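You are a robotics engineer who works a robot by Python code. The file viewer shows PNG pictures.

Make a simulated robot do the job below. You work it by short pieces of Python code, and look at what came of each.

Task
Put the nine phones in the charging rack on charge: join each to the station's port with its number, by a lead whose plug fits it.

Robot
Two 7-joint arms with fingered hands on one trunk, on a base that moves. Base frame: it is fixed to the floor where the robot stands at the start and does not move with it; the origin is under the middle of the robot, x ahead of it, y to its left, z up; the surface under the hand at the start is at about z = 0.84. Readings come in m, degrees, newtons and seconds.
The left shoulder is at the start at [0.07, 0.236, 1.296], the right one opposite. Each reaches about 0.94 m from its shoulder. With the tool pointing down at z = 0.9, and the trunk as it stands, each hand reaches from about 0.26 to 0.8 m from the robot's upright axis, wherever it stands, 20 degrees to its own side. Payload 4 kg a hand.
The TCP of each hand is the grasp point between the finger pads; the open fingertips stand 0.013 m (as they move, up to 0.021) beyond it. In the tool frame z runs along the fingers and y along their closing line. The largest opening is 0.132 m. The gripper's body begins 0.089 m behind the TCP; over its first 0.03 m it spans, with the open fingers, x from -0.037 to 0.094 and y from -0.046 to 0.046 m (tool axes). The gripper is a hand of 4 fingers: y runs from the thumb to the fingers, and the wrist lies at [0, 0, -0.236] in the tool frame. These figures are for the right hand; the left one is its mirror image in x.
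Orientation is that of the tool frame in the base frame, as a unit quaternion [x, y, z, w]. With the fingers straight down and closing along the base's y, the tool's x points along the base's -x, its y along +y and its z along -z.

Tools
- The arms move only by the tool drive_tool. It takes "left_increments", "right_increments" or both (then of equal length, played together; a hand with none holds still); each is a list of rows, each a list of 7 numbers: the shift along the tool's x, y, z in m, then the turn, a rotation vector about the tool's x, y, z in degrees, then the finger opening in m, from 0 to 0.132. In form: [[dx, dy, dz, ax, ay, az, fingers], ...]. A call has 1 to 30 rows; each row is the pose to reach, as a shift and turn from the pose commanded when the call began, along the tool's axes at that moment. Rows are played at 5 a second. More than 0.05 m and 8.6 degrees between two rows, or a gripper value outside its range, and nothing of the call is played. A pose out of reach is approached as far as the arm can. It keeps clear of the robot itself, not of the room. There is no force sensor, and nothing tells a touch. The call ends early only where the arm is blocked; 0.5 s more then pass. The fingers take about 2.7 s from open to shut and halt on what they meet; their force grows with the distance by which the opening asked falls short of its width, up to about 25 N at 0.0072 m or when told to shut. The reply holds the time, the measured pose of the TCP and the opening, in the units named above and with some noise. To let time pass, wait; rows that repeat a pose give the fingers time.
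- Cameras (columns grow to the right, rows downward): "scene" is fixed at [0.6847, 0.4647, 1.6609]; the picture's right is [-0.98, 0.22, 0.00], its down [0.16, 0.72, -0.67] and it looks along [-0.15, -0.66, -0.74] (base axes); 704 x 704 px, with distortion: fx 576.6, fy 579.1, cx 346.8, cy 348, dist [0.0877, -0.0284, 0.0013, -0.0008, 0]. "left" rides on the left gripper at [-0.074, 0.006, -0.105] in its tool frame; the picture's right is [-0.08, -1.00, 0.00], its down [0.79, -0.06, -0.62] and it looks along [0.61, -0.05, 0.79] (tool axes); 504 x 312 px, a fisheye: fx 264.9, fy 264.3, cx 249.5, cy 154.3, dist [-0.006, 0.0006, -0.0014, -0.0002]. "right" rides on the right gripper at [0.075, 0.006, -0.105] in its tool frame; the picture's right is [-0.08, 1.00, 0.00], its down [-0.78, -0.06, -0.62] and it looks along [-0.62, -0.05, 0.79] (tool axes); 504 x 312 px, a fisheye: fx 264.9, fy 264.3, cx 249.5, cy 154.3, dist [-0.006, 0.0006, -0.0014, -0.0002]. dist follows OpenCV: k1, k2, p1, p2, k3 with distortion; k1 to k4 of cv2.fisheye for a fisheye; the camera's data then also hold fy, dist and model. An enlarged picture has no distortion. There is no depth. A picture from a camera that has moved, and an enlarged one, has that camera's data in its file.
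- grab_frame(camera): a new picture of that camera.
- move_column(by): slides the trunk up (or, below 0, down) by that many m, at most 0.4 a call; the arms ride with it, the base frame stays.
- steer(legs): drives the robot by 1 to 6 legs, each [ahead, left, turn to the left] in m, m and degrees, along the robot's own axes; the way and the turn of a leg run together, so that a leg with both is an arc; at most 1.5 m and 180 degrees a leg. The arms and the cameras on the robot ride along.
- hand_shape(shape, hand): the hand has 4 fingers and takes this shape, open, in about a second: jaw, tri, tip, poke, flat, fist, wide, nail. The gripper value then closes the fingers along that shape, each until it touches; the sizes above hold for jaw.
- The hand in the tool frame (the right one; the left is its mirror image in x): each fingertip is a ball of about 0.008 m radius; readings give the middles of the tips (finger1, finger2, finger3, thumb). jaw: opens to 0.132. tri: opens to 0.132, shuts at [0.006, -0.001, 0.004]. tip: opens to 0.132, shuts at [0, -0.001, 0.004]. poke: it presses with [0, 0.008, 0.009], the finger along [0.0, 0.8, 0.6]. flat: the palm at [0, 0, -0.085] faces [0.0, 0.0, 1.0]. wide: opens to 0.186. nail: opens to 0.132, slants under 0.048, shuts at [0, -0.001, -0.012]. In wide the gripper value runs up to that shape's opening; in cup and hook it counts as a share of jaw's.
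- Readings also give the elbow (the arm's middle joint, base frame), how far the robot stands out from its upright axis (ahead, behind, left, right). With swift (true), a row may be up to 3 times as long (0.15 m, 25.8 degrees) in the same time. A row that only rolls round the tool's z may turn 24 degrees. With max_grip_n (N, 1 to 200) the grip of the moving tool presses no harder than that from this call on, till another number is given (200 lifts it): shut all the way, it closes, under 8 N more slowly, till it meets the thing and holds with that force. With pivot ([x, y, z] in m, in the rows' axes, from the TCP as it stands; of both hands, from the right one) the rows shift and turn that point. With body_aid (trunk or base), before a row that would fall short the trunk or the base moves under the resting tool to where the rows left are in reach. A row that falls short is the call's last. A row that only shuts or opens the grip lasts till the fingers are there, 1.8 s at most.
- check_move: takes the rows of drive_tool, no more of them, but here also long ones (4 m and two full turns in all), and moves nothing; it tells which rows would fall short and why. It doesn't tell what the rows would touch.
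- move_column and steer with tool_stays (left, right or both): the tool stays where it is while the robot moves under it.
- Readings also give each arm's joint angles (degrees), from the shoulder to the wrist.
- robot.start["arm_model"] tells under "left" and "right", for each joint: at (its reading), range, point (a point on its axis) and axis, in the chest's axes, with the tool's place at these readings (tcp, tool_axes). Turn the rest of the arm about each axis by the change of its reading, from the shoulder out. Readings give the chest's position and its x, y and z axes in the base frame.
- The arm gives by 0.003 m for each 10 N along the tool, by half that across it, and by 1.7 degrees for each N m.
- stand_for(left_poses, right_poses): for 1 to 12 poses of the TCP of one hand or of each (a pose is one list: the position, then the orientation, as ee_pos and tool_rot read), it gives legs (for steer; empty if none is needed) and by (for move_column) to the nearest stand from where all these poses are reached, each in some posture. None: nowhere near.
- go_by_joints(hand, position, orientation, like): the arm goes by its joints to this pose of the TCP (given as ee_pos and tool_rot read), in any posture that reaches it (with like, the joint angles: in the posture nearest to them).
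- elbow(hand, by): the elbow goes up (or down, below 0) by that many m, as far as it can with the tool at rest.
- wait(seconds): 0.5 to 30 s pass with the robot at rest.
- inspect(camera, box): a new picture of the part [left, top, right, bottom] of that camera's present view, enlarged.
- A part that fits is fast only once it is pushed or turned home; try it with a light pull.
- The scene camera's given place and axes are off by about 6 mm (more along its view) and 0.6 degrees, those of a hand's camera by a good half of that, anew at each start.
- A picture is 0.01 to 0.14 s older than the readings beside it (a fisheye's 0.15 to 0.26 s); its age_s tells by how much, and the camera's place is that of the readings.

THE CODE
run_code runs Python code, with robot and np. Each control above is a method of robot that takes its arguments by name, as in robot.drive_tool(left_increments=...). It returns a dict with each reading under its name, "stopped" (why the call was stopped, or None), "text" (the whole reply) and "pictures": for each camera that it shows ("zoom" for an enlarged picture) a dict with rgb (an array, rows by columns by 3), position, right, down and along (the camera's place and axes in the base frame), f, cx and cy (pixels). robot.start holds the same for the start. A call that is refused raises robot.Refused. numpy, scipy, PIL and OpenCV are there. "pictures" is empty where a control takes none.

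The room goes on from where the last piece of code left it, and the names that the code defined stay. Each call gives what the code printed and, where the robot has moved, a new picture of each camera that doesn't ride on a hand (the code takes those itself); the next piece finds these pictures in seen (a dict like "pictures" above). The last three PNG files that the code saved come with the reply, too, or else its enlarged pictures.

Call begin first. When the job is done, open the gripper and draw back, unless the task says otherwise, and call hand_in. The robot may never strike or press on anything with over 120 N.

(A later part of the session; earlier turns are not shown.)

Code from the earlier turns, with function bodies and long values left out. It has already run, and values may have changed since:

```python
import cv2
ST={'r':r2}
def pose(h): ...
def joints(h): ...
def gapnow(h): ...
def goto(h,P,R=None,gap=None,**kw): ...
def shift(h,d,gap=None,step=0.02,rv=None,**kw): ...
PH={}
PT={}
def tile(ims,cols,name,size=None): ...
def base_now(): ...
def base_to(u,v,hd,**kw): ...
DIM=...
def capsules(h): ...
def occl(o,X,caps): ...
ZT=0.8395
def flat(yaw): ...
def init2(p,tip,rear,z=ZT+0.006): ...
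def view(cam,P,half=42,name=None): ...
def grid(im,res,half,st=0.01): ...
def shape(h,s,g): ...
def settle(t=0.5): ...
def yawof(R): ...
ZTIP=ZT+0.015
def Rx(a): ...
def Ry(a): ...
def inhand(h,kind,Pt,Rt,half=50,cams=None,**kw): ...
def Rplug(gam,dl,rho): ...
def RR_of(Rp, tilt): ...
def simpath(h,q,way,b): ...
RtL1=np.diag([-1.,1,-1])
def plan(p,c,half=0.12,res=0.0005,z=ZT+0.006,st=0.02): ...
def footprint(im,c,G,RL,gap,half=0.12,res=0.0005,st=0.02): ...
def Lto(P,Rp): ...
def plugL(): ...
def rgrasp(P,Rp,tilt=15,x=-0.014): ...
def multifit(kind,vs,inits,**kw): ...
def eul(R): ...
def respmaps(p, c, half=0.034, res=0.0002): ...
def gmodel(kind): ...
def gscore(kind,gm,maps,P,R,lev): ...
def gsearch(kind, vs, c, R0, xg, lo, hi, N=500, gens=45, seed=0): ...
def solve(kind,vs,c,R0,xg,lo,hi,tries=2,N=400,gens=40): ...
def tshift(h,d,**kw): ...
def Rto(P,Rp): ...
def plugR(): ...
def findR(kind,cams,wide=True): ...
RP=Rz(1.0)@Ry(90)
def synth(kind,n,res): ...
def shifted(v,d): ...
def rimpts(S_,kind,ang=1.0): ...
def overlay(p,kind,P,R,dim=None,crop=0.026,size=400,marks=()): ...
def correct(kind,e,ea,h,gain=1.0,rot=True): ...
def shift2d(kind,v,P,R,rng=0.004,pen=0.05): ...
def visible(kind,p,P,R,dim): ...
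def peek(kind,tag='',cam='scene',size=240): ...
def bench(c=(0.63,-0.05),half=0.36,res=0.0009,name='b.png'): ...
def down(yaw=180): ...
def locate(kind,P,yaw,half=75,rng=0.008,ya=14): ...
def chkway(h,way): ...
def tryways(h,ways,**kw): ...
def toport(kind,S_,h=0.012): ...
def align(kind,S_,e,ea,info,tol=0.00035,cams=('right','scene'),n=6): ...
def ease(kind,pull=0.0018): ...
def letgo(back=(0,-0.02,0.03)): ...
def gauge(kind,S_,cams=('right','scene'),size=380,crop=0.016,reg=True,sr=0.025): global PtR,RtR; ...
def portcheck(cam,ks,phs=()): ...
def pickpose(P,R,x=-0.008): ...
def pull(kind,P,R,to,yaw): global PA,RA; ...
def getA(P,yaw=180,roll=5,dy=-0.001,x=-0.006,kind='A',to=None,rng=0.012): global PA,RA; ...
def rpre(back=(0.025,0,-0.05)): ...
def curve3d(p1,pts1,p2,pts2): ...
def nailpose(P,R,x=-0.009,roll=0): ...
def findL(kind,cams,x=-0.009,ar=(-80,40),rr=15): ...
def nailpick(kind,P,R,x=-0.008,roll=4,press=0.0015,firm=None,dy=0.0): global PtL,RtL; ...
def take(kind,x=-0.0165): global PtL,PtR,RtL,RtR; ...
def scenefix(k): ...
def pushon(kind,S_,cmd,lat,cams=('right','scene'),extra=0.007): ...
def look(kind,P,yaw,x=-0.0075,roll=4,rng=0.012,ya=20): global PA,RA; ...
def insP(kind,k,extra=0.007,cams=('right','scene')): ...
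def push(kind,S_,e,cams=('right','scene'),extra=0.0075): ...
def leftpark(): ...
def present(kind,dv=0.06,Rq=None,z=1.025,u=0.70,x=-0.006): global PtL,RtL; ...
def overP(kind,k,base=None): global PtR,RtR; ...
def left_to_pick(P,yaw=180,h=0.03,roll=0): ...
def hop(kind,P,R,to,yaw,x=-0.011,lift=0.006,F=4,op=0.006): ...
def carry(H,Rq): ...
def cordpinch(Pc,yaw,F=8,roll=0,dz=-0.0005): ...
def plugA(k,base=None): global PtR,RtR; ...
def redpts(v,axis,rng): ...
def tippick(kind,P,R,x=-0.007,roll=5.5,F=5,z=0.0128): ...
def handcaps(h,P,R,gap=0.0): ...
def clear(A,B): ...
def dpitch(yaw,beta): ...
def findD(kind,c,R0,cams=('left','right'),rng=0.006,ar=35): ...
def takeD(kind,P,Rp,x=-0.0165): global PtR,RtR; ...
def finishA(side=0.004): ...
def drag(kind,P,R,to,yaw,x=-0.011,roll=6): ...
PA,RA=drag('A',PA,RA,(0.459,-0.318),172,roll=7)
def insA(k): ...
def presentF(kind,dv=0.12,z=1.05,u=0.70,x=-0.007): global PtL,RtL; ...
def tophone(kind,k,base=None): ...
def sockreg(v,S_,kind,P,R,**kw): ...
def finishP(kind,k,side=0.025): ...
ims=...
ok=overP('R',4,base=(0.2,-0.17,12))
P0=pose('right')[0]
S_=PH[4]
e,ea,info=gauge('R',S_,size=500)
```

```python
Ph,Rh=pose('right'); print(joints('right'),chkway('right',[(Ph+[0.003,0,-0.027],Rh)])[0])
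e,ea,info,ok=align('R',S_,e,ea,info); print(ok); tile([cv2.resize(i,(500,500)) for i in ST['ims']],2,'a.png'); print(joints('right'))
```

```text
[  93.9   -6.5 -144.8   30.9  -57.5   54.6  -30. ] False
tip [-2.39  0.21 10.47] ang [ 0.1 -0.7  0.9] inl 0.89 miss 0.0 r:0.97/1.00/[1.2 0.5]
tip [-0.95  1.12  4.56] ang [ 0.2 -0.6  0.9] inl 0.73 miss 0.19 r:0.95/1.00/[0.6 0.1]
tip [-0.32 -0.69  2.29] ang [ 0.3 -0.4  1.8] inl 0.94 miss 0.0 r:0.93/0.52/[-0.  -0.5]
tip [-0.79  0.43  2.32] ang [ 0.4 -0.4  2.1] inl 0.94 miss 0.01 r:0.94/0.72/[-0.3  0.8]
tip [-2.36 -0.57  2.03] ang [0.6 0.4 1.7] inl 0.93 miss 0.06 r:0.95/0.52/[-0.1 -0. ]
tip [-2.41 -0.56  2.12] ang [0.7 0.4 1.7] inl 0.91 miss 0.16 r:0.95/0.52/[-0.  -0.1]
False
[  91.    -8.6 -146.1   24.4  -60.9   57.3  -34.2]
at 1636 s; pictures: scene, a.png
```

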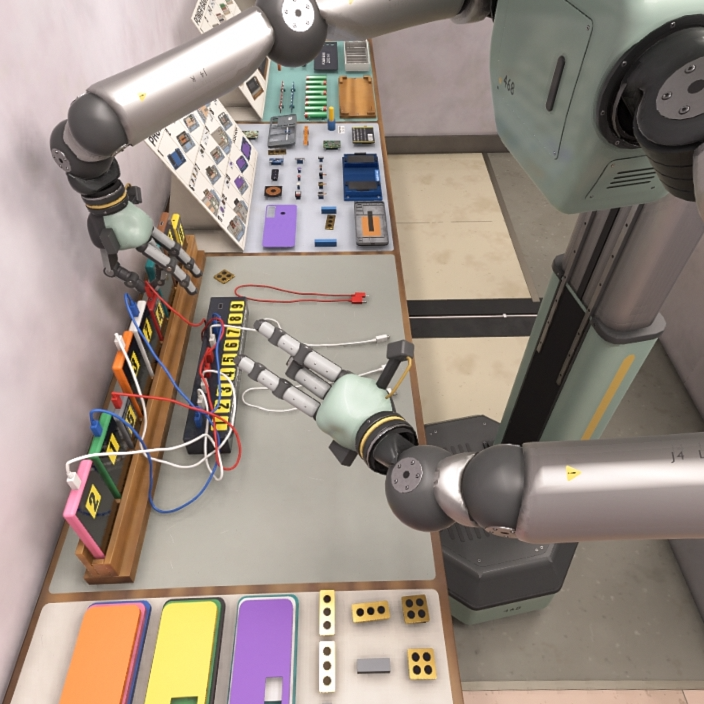

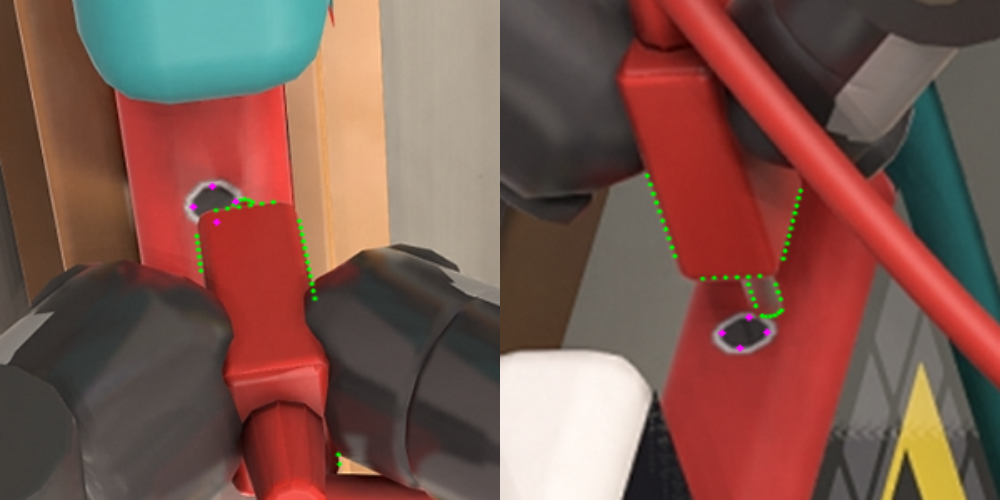

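```python
shift('right',[-0.002,0,0.02],step=0.008); shift('right',[-0.004,0,0.05],step=0.015); shift('right',[-0.05,-0.03,0.01],step=0.02)
base_to(0.228,-0.12,14); print(base_now(),ST['r'].get('stopped'))
print(tryways('right',[[Rto(S_+[-0.01,0,0.085],RP),Rto(S_+[0,0,0.06],RP),Rto(S_+[0,0,0.03],RP)]],step=0.015))
goto('right',*Rto(S_+[0,0,DIM['R'][3]+0.008],RP),step=0.01)
Ph,Rh=pose('right'); print(joints('right'),chkway('right',[(Ph+[0.005,0,-0.027],Rh)])[0])
e,ea,info=gauge('R',S_,size=300)
e,ea,info,ok=align('R',S_,e,ea,info); print(ok); tile([cv2.resize(i,(500,500)) for i in ST['ims']],2,'a.png')
```

```text
(np.float64(0.22877919346304737), np.float64(-0.11894780636227616), np.float64(13.9)) None
True
[  98.    14.2 -123.5   56.9  -67.9   30.2  -31.4] True
tip [-0.96 -1.23  8.85] ang [-0.6  0.1  0.1] inl 0.83 miss 0.21 r:0.97/1.00/[ 0.7 -0.9]
tip [ 0.61 -0.36  3.84] ang [-0.8 -0.3  0.3] inl 0.96 miss 0.1 r:0.93/0.83/[-0.2 -0.2]
tip [-0.03  0.09  3.01] ang [-0.8 -0.4  0.5] inl 0.95 miss 0.16 r:0.94/0.75/[-0.9  0.2]
True
at 1648 s; pictures: scene, a.png
```

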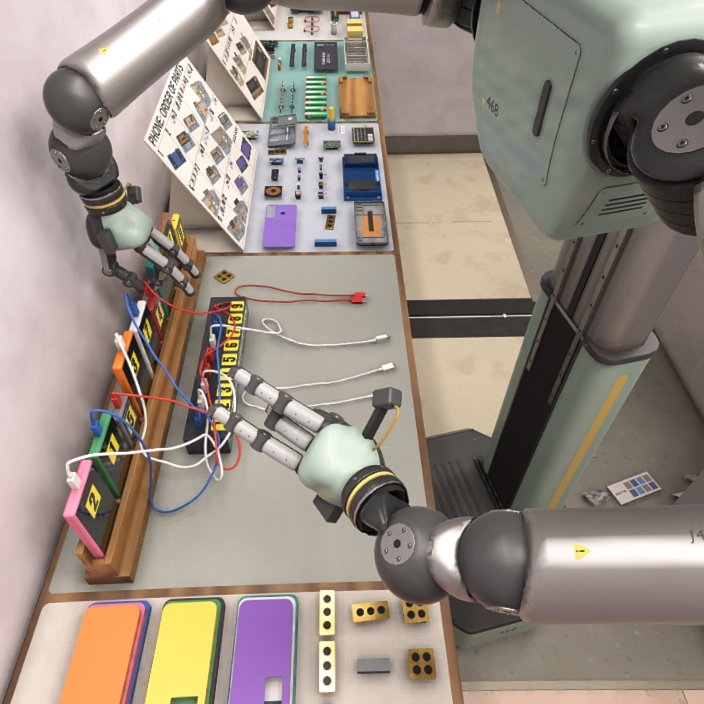

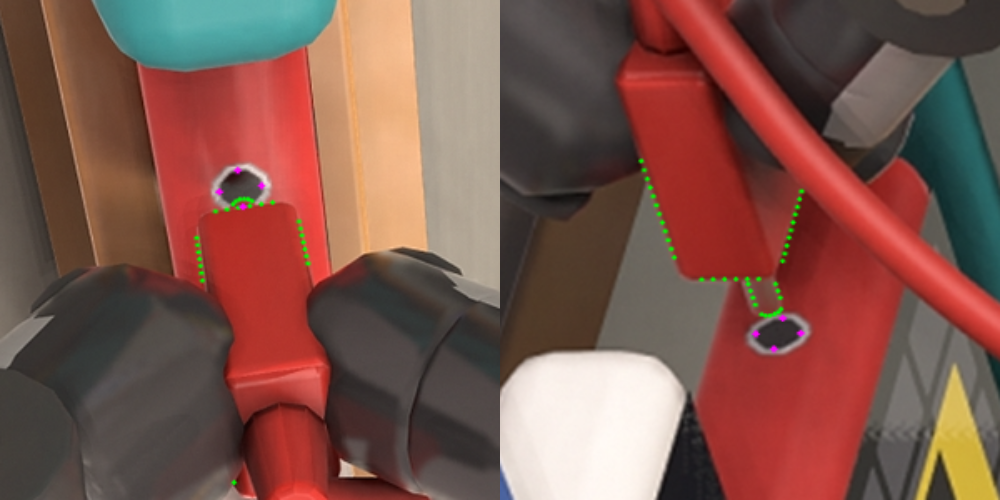

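```python
ok,ims=push('R',S_,e,extra=0.007); print(ok); tile(ims,6,'a.png')
```

```text
tip [ 0.53 -0.31 -2.52] ang [-0.5 -0.7  2. ] inl 0.89 miss 0.13 right:NONE(0.00/0.27)
tip [ 0.    0.21 -2.48] ang [-0.8 -2.1  2.8] inl 0.81 miss 0.11 right:NONE(0.00/0.15)
tip [ 1.4   0.03 -3.52] ang [-1.2 -1.9  3.3] inl 0.86 miss 0.07 right:NONE(0.44/0.52)
tip [ 1.54 -1.42 -7.7 ] ang [-1.3 -0.7  2.1] inl 0.92 miss 0.27 right:NONE(0.00/0.00)
tip [ 0.84 -0.23 -8.28] ang [-1.7 -0.5  0.6] inl 0.93 miss 0.56 right:NONE(0.00/0.00)
tip [ 0.96 -0.46 -8.16] ang [-2.4 -1.1 -0.7] inl 0.91 miss 0.34 right:NONE(0.00/0.00)
cmd -15.2 lat [ 2.1 -1.1  0. ]
True
at 1655 s; pictures: scene, a.png
```

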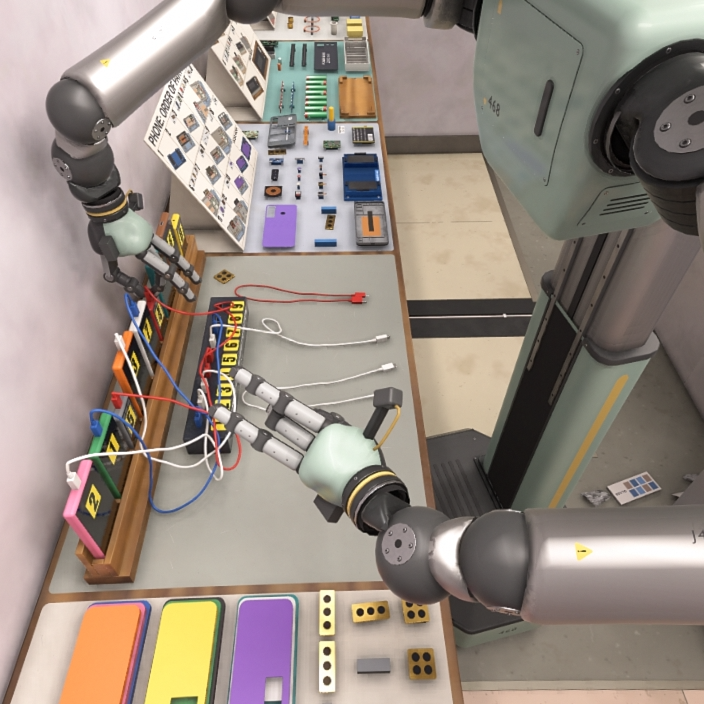

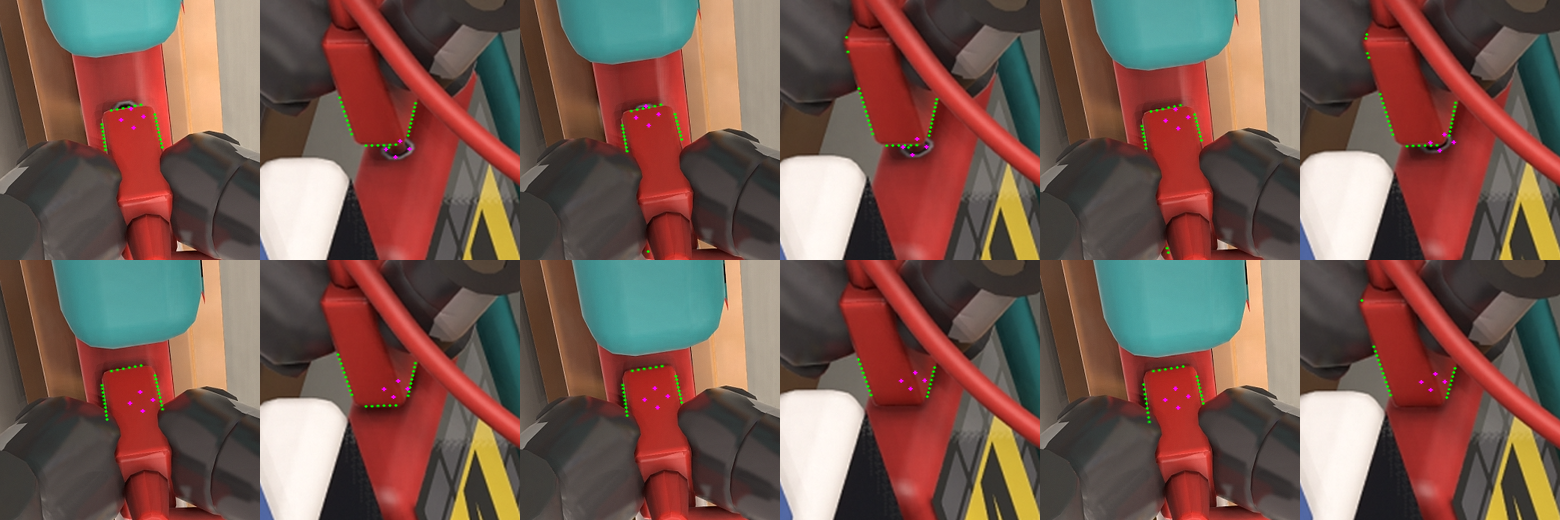

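```python
ims=finishP('R',4,side=0.005); tile(ims,2,'a.png',size=(500,500)); leftpark(); v=bench(c=(0.68,-0.16),half=0.28,res=0.0006,name='b.png')
```

```text
at 1666 s; pictures: scene, a.png, b.png
```

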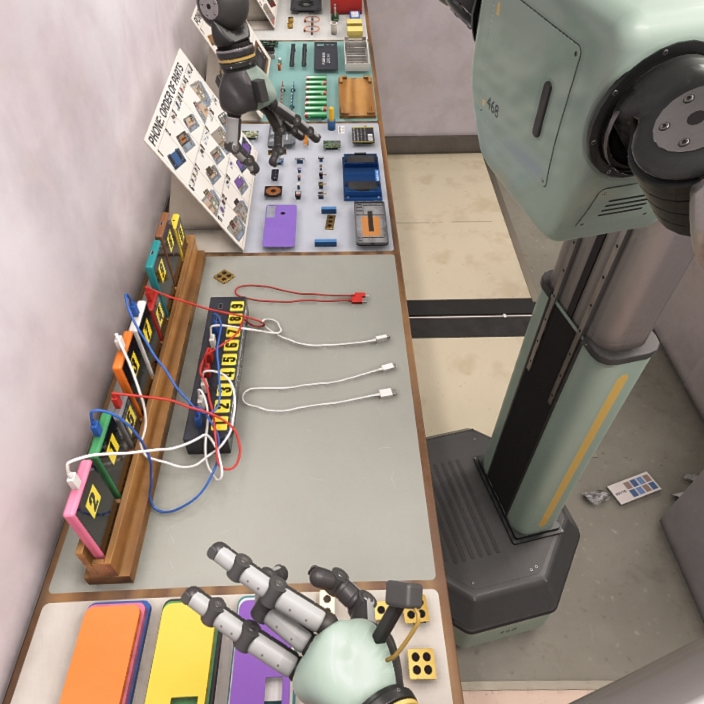

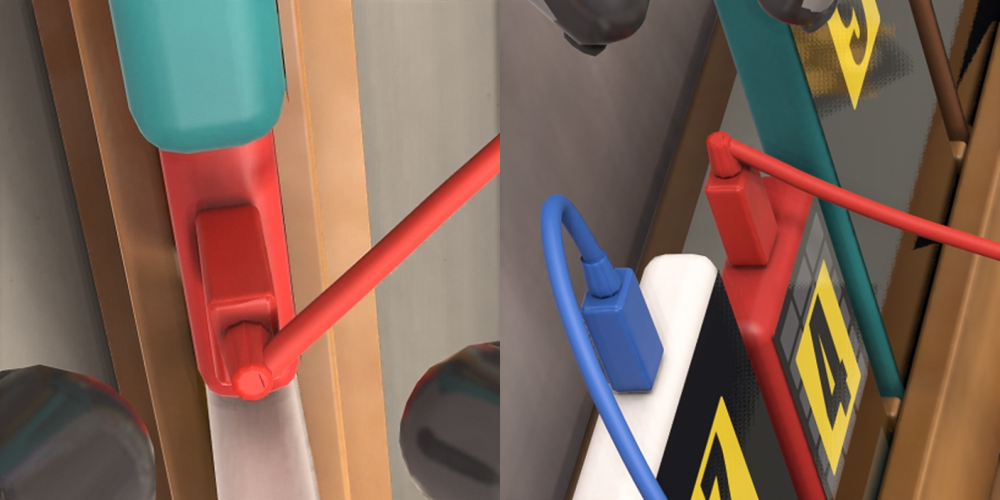

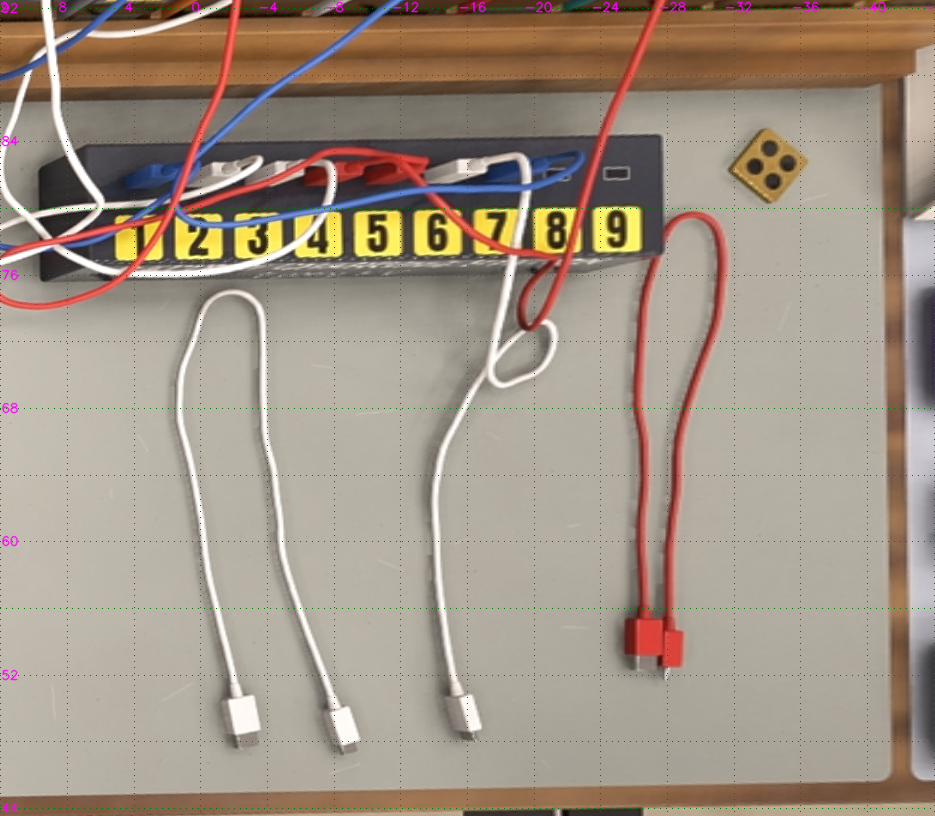

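```python
RTN=RtL1; TILT=8; RtR0=RR_of(np.eye(3),TILT).T
base_to(0.2,-0.30,12); print(base_now(),pose('right')[0]); shape('left','tip',0.0)
print(left_to_pick(np.array([0.575,-0.265,ZT+0.004]),90,h=0.06,roll=0),joints('left')); settle()
b=view('left',np.array([0.56,-0.27,ZT]),110); c=view('scene',np.array([0.56,-0.27,ZT]),35)
im=plan(b,(0.56,-0.28),0.06,0.0002,z=ZT+0.003,st=0.02); tile([im,c['rgb']],2,'b.png',size=(600,600))
```

```text
(np.float64(0.19790832050490587), np.float64(-0.2933451664420729), np.float64(11.8)) [ 0.669  -0.5128  1.1252]
True [  90.5   -6.3 -123.8   98.1  -56.5   -3.9    1.2]
at 1684 s; pictures: scene, b.png
```

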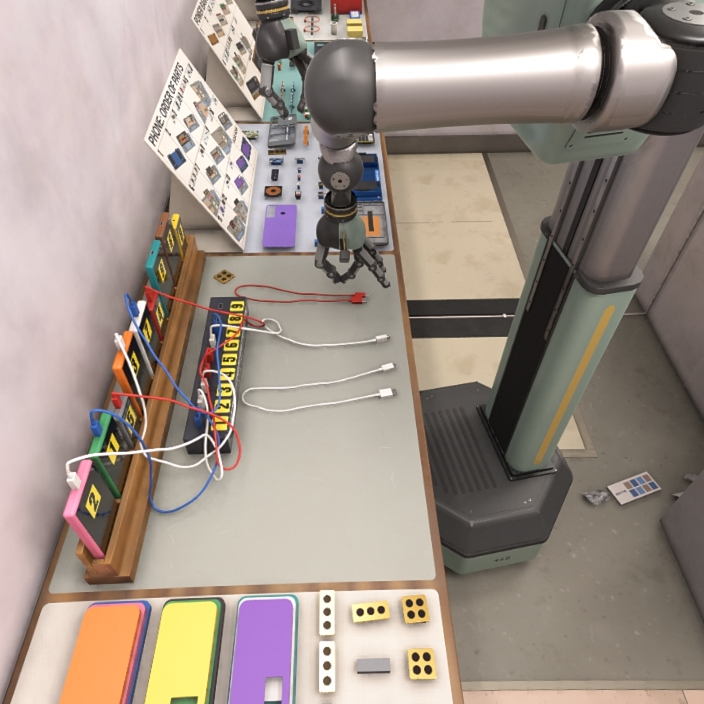

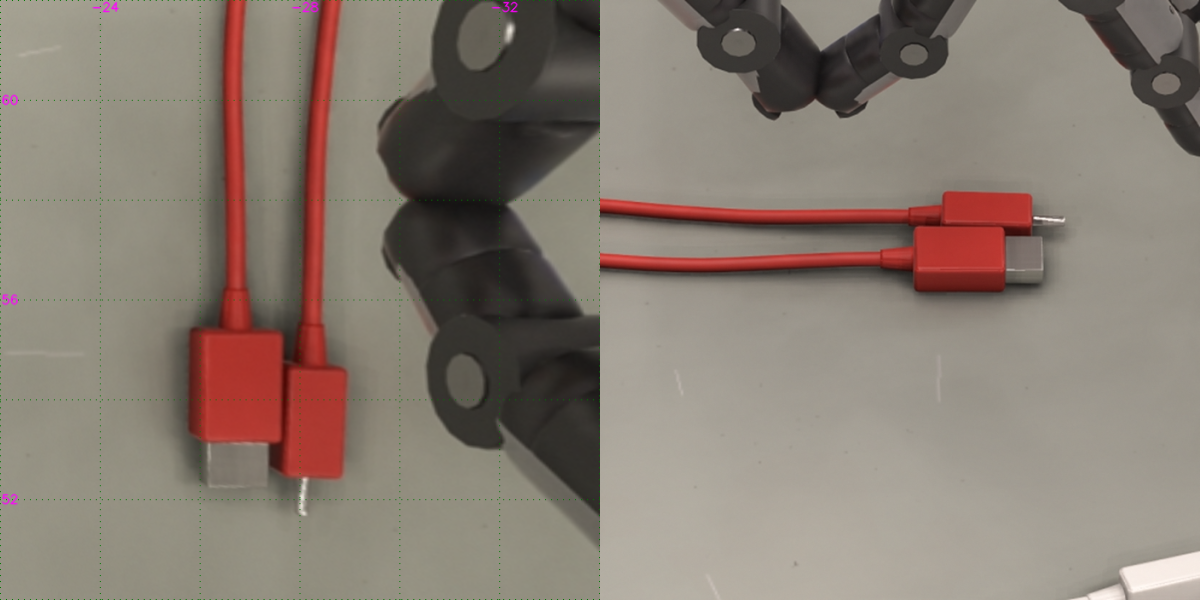

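```python
RLc=down(90); G=np.array([0.579,-0.275,ZTIP+0.0005])+RLc@[0,0.0013,0]
goto('left',G+[0,0,0.015],RLc); settle(); shift('left',G-pose('left')[0],step=0.006)
shift('left',[0,0.04,0],step=0.006); a=view('scene',np.array([0.56,-0.26,ZT]),45)
shift('left',[-0.002,-0.066,0],step=0.008); shift('left',[0,0.008,0]); shift('left',[0,0,0.05],step=0.015); settle()
c=view('scene',np.array([0.56,-0.26,ZT]),45); b=view('left',np.array([0.55,-0.27,ZT]),150)
im=plan(b,(0.56,-0.26),0.09,0.0003,z=ZT+0.003,st=0.02); tile([a['rgb'],c['rgb'],im],3,'b.png',size=(520,520))
```

```text
at 1693 s; pictures: scene, b.png
```

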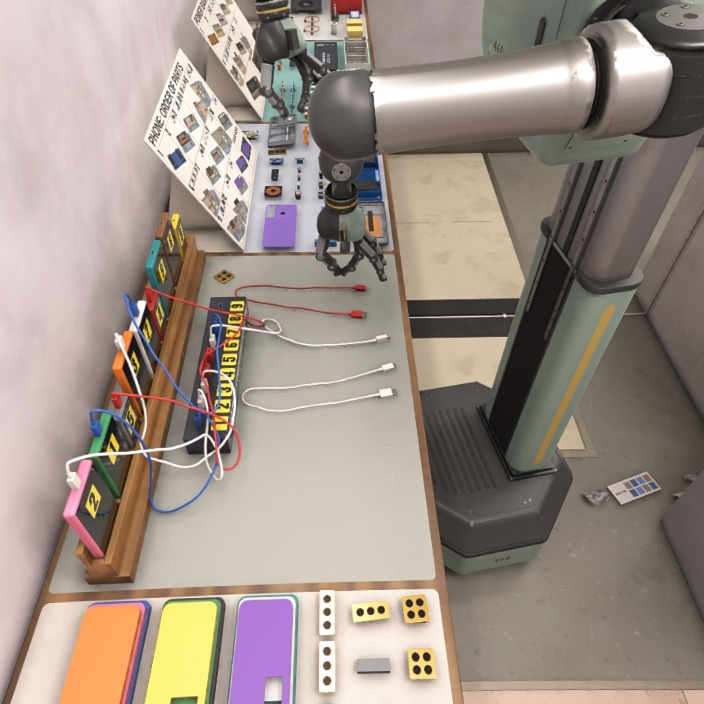

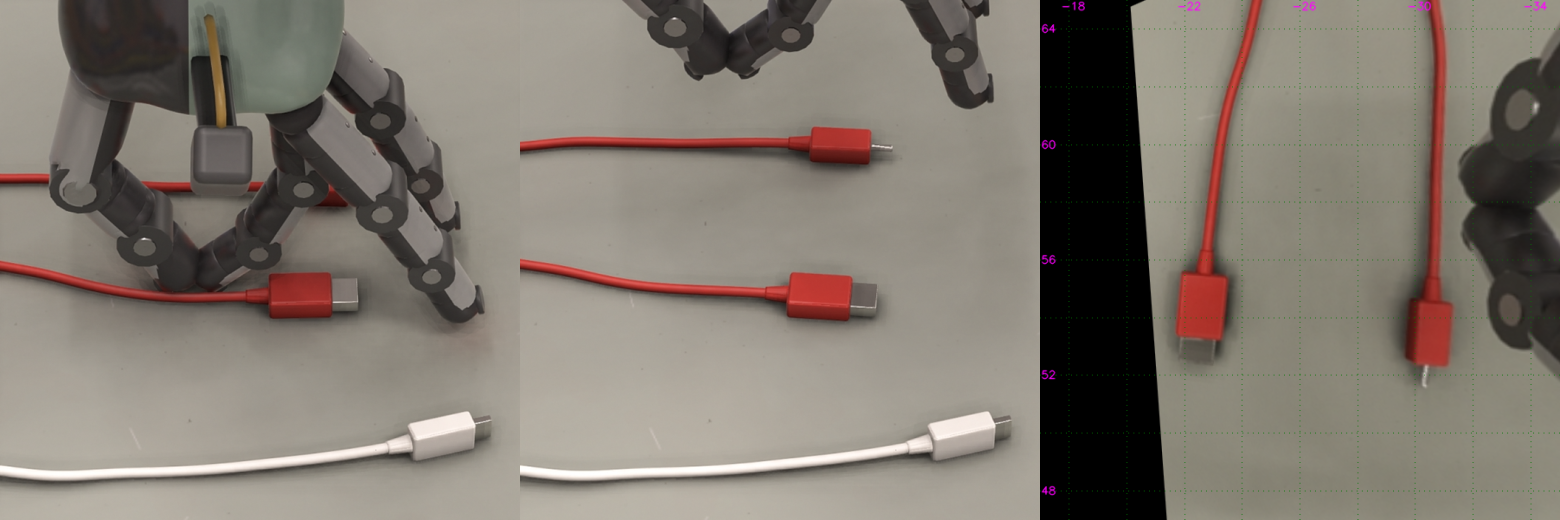

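```python
info=look('A',[0.533,-0.2255,ZT+0.004],177,x=-0.0068,roll=3); print(info and info['inl'])
if info and info['inl']>0.7:
    ims,info=nailpick('A',PA,RA,x=-0.0068,roll=3,dy=-0.001,firm=0)
    if gapnow('left')>0.007 and info['inl']>0.7:
        ims2=present('A',dv=0.08,z=1.015,u=0.675,x=-0.0068); print(ST['pres']); ims+=ims2
    tile(ims,4,'b.png')
```

```text
loc [ 0.534  -0.2248  0.8436] 174.5 22.0 139 0.89
[  79.1    9.9 -113.9  106.9  -65.1  -17.    80.1]
0.89
pick gap 0.0102 0.0095 0.0095 dz [ 0.0001 -0.0005  0.0011] seen [-1.2  0.8  0. ]
in left [-5.1 -2.9 -0.9] [0.5 0.7 0.2] score 16.0 121 0.85 gap 0.009
in left [-10.   -4.1  -4.7] [  4.3 -46.4  -4.4] score 29.0 240 0.91 gap 0.0071
in left [-8.8 -1.  -5. ] [ -6.2 -58.    3.6] score 36.3 272 0.85 gap 0.0069
[  63.3   41.5 -121.8   95.9   34.9   26.5  -72.8] [  95.    60.5 -127.5  121.8   -4.7    4.1 -161. ]
True
at 1725 s; pictures: scene, a.png, b.png
```

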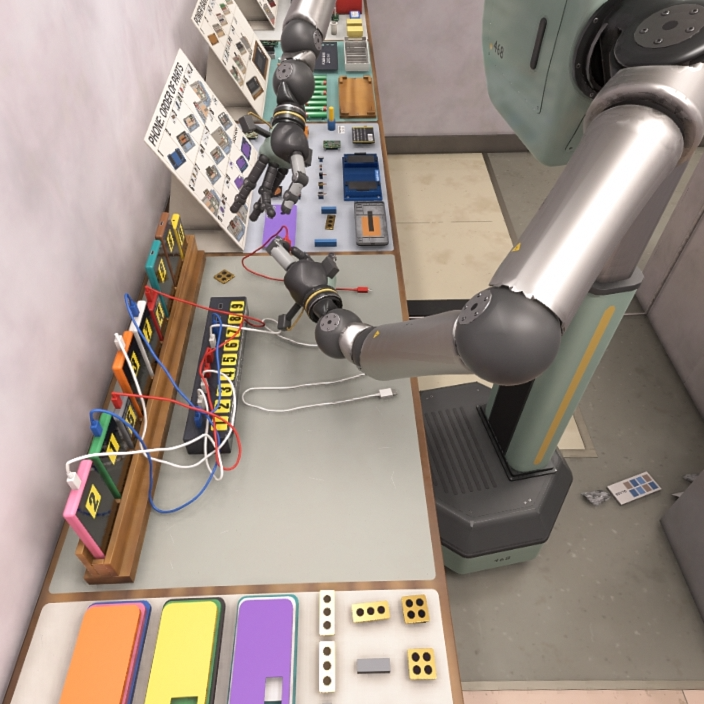

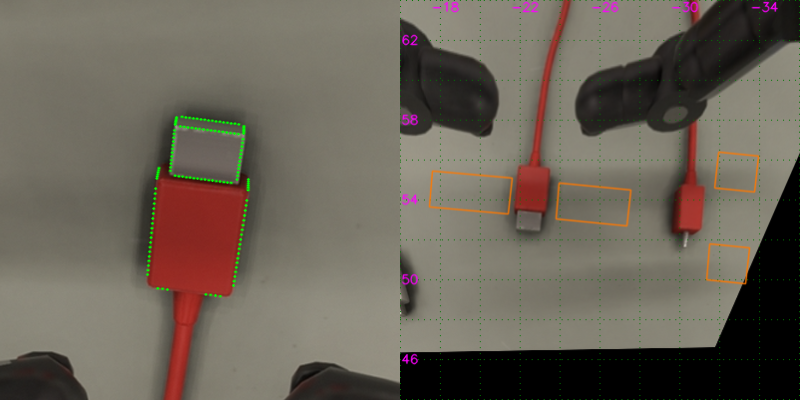

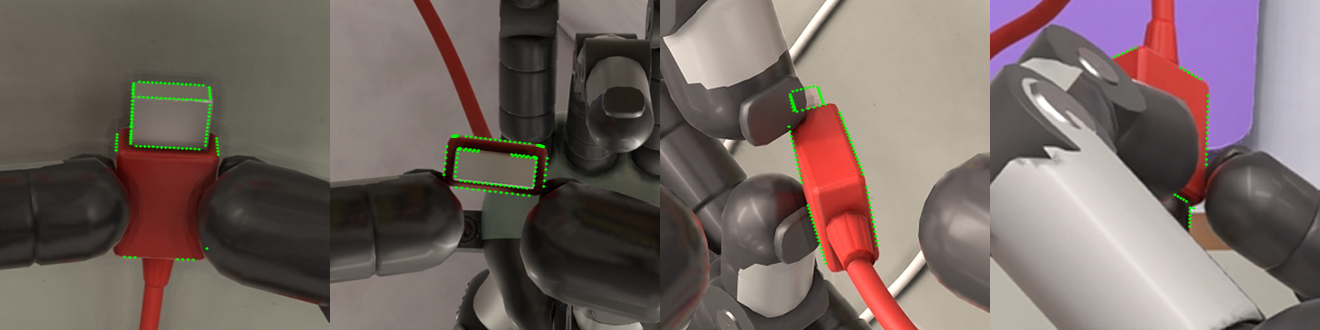

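```python
P,Rp=plugL(); G,RRt=rgrasp(P,Rp,TILT,-0.0165); print(chkway('right',[(G+RRt@[0.012,0,-0.018],RRt),(G,RRt)]))
ST['floor']=None; ims=take('A'); print(ST['took']); tile(ims,4,'a.png')
```

```text
(True, 'every row is in reach\nright fingertips at the last pose, as now bent (base frame): [[0.695, -0.416, 0.988], [0.622, -0.377, 1.011], [0.665, -0.432, 0.956], [0.593, -0.362, 1.033]]')
take err [-0.8 -0.5  2.1]
right gap 0.004 0.0041
in right [ 1.7  0.2 20. ] [ 2.1 -7.  -4.8] score 31.8 366 0.85 [[0.2, -0.3, -0.6], [1.0, -0.2, 0.0], [0.0, -0.1, 0.1]]
True
at 1734 s; pictures: scene, a.png
```

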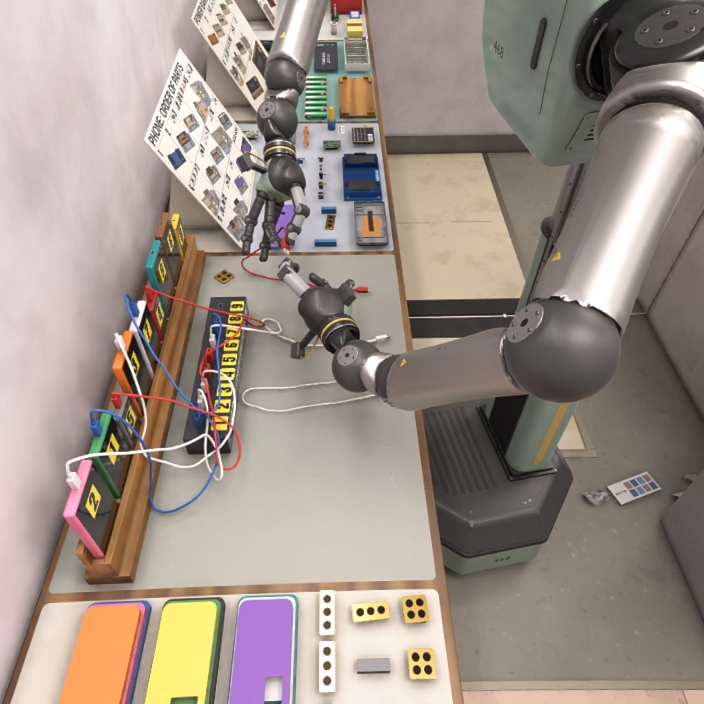

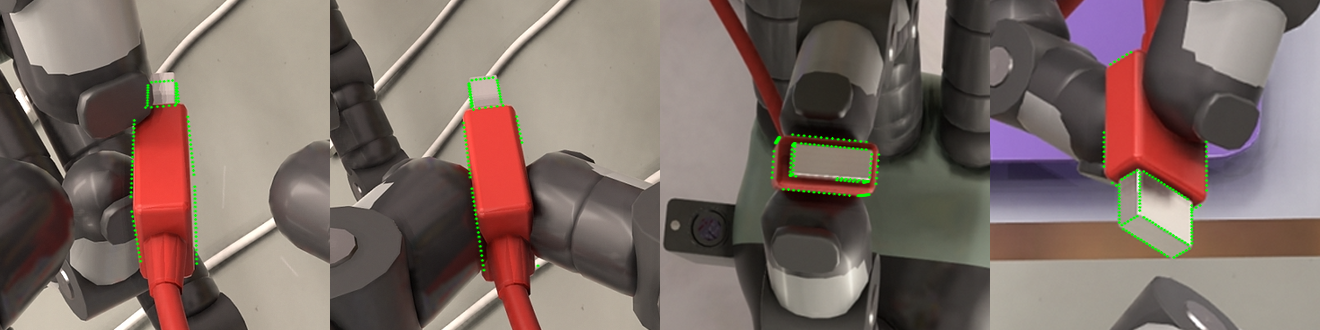

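```python
shift('left',[-0.04,0.10,0.04],step=0.035); P,Rp=plugR()
print(tryways('right',[[Rto([0.70,-0.27,1.0],Rplug(26,62,35)),Rto([0.74,-0.33,0.99],RP)]],step=0.03,astep=7))
base_to(0.2,-0.21,12)
print(tryways('right',[[Rto([0.80,-0.25,0.965],RP)]],step=0.02)); settle()
b=view('right',np.array([0.79,-0.165,0.92]),130); c=view('scene',np.array([0.80,-0.165,0.93]),55)
tile([b['rgb'],c['rgb']],2,'a.png',size=(704,704))
```

```text
True
True
at 1744 s; pictures: scene, a.png
```

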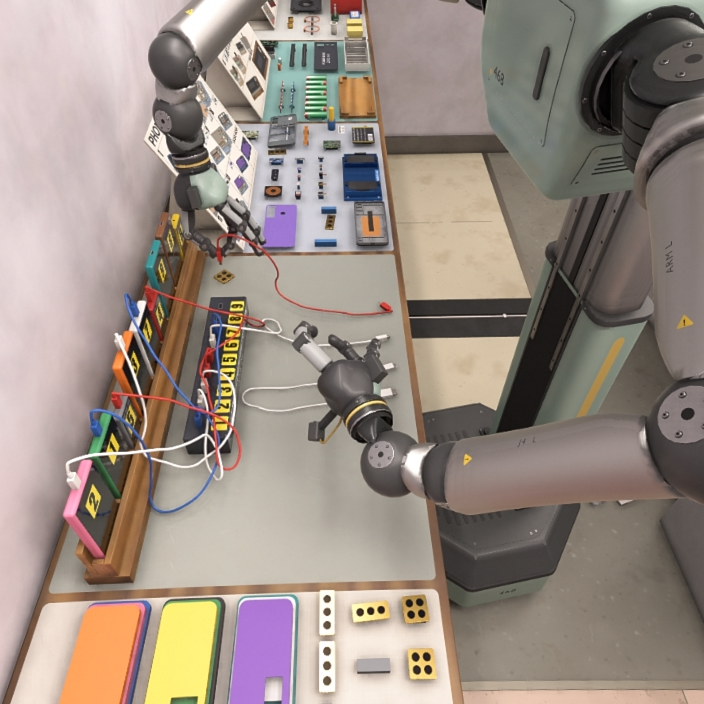

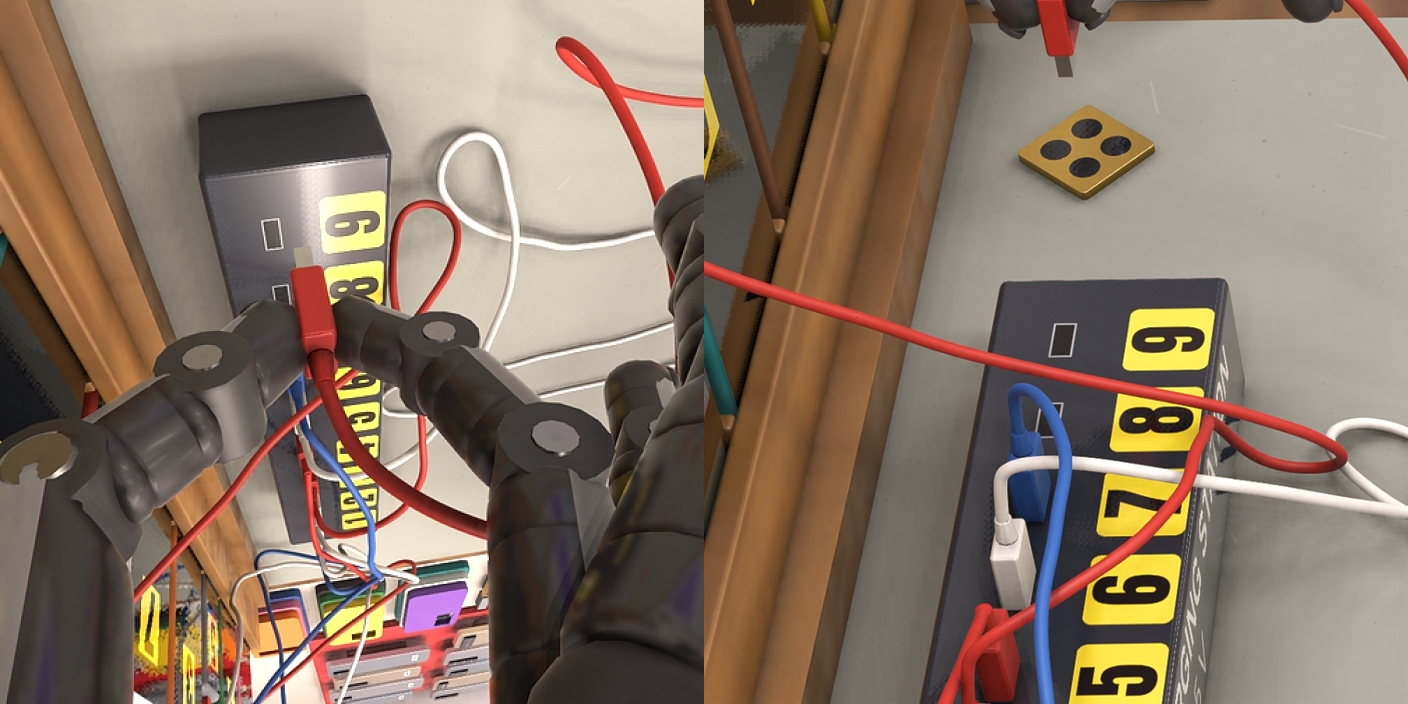

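```python
p1=[(20,273),(100,297),(200,330),(300,360),(400,383),(500,403),(600,437)]
p2=np.array([(100,640),(140,597),(190,540),(240,485),(300,420),(355,372),(400,340),(430,303),(456,240)])*504/704
print(curve3d(c,p1,b,p2))
```

```text
[[ 0.8713 -0.1269  0.9871  0.0001]
 [ 0.854  -0.1326  0.9729  0.0001]
 [ 0.8315 -0.1389  0.9544  0.    ]
 [ 0.8082 -0.146   0.9361  0.    ]
 [ 0.7833 -0.1528  0.9203  0.0002]
 [ 0.7575 -0.1579  0.907   0.0001]
 [ 0.7326 -0.1705  0.8804  0.0001]]
at 1744 s; pictures: none, as the robot has not moved
```

```python
S_=PT[8]; print(tryways('right',[[Rto(S_+[0,-0.03,0.05],RP),Rto(S_+[0,-0.008,0.035],RP)]],step=0.012))
PtR,RtR,im,info=findR('A',['right','scene'],wide=False); ST['log']=im
goto('right',*Rto(S_+[0,0,0.0088+0.008],RP),step=0.008); ok=insA(8); print(ok)
tile([cv2.resize(i,(330,330)) for i in ST['log']],4,'a.png')
```

```text
True
in right [ 3.6 -1.3 19.8] [ 1.5 -7.6 -2.5] score 26.9 140 0.87 [[-0.1, 0.0, -0.0], [0.5, 0.1, 0.0]]
tip [ 1.07 -0.16  9.72] ang [-1.7 -0.1  0. ] inl 0.71 miss 0.12 r:0.87/0.76/[-0.4 -0.2]
tip [-0.32  0.84  4.58] ang [-0.2 -0.  -0.2] inl 0.7 miss 0.13 r:0.95/0.50/[-0.1 -0.4]
tip [ 0.06 -0.29  2.52] ang [-0.2  0.  -0.2] inl 0.69 miss 0.19 r:0.85/0.31/[-1.5 -1.3]
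tip [-0.08 -0.14 -0.47] ang [-0.1 -0.2  0.1] inl 0.77 miss 0.37 r:0.93/0.28/[ 0.1 -1.1]
tip [ 0.6  -2.11 -3.85] ang [0.2 0.3 1.1] inl 0.81 miss 0.11 right:NONE(0.82/0.09)
tip [-0.08 -0.11 -3.45] ang [ 0.8  1.2 -0.2] inl 0.8 miss 0.09 r:0.95/0.22/[ 0.8 -0.6]
tip [-0.07 -0.09 -4.42] ang [ 1.2  1.5 -0.2] inl 0.77 miss 0.08 r:0.94/0.22/[-0.4 -0.4]
tip [-0.58  0.66 -8.14] ang [ 1.2  0.4 -1.5] inl 0.67 miss 0.37 right:NONE(0.00/0.00)
tip [-0.23 -0.37 -8.98] ang [ 0.8  0.4 -1.5] inl 0.79 miss 0.04 right:NONE(0.00/0.00)
cmd -16.3 lat [ 1.9 -2.7  0. ]
True
at 1758 s; pictures: scene, a.png
```

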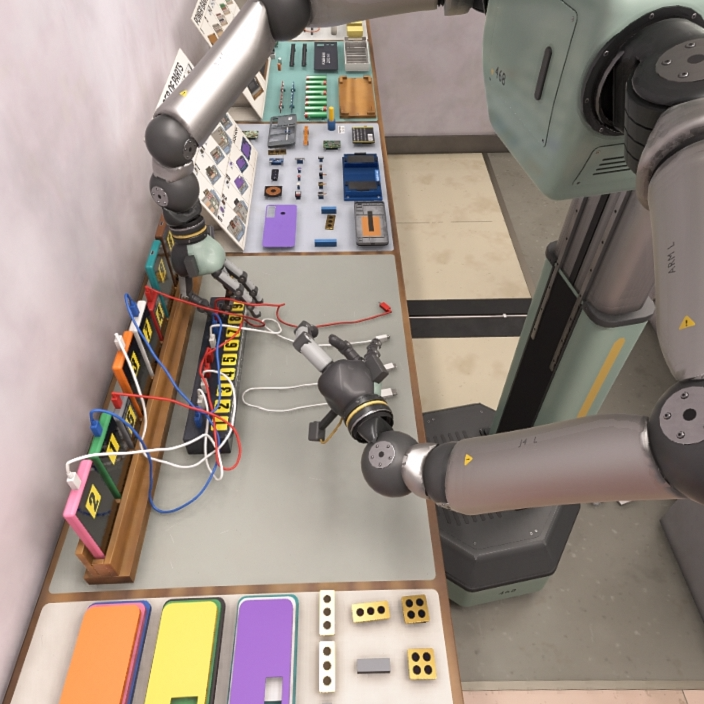

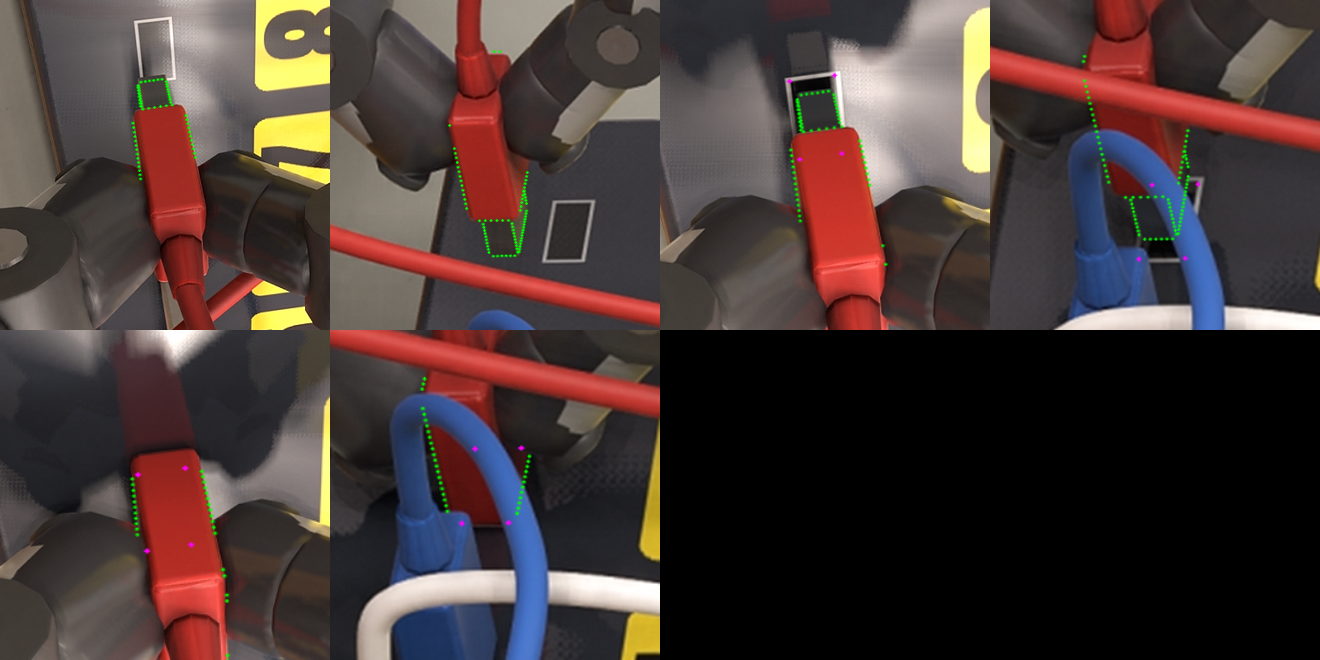

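```python
ims=finishA(side=0.02); leftpark(); v=bench(c=(0.66,-0.14),half=0.28,res=0.0006,name='b.png')
```

```text
pushed side 0.03 up 0.05 mm (as height 0.07) 0.75 [ 0.8086 -0.1745  0.9051] 0.0048
eased side 0.31 up -0.31 mm (as height -0.43) 0.91 [ 0.8082 -0.1738  0.906 ] 0.0045
pulled side 0.35 up -0.48 mm (as height -0.66) 0.95 [ 0.8079 -0.174   0.9064] 0.0044
at 1770 s; pictures: scene, b.png
```

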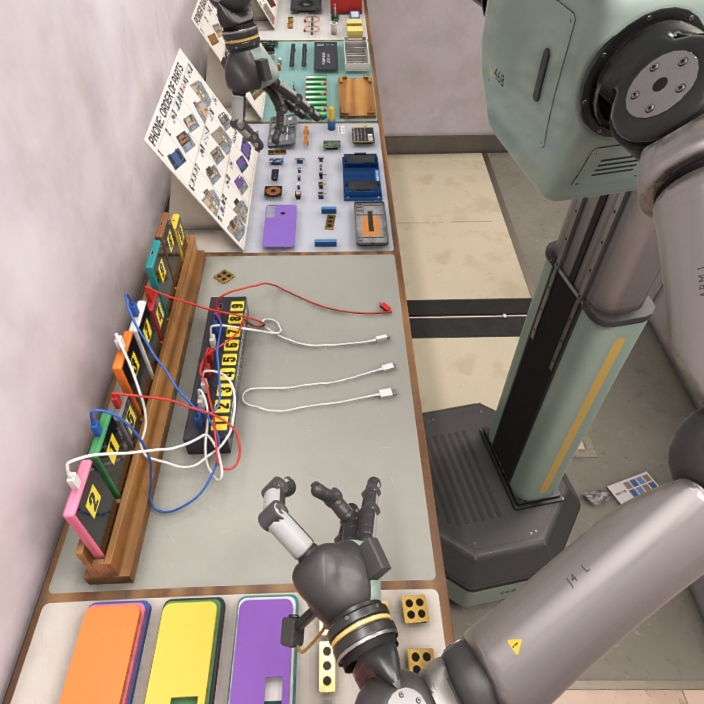

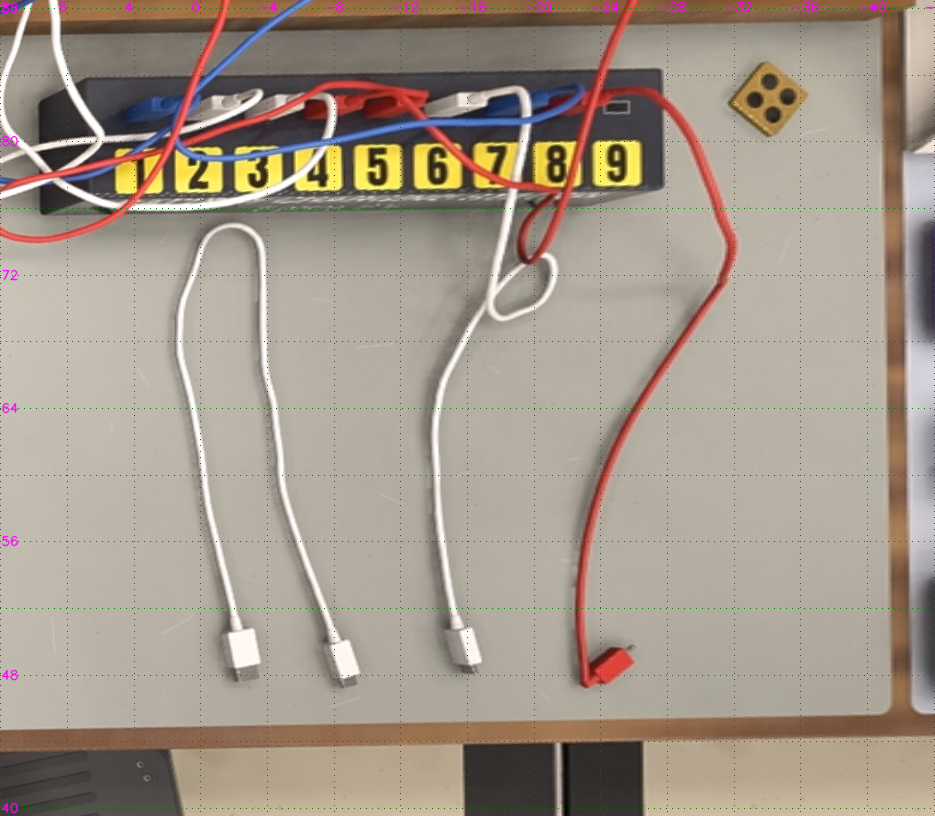

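```python
def carry(H,Rq):
    P,Rp=plugL(); y0=yawof(Rp)
    if 15<y0<=125:
        ws=[[Lto(P+[-0.005,0,0.06],Rp),Lto([(P[0]+H[0])/2-0.01,(P[1]+H[1])/2,H[2]-0.03],Rplug((y0+60)/2,18,30)),Lto(H,Rq)]]
    else:
        ws=[]
        for dl in (-26,-12,8):
            w=[Lto(P+[0.025,0,0.05],Rplug(y0,dl,3))]
            if not 125<y0<200: w.append(Lto(P+[0.06,0,0.10],Rplug(170,dl,5)))
            w+=[Lto([0.6*0.5+H[0]*0.45,(P[1]+H[1])/2,H[2]-0.04],Rplug(115,dl*0.7,25)),Lto(H+[-0.02,0,-0.01],Rplug(80,15,55)),Lto(H,Rq)]; ws.append(w)
    return tryways('left',ws,step=0.025,astep=5)
info=look('A',[0.485,-0.026,ZT+0.004],186,x=-0.0068,roll=3); print(info and info['inl'])
if info and info['inl']>0.7:
    ims,info=nailpick('A',PA,RA,x=-0.0072,roll=3,dy=-0.001,firm=0)
    if gapnow('left')>0.007 and info['inl']>0.7:
        ims2=present('A',dv=0.13,z=1.005,u=0.665,x=-0.0072); print(ST['pres']); ims+=ims2
    tile(ims,4,'b.png')
```

```text
loc [ 0.4853 -0.0272  0.8437] 190.7 24.1 157 0.69
[  81.1   31.2 -119.6  124.9  -62.   -25.5   82.9]
0.69
at 1781 s; pictures: scene, a.png
```

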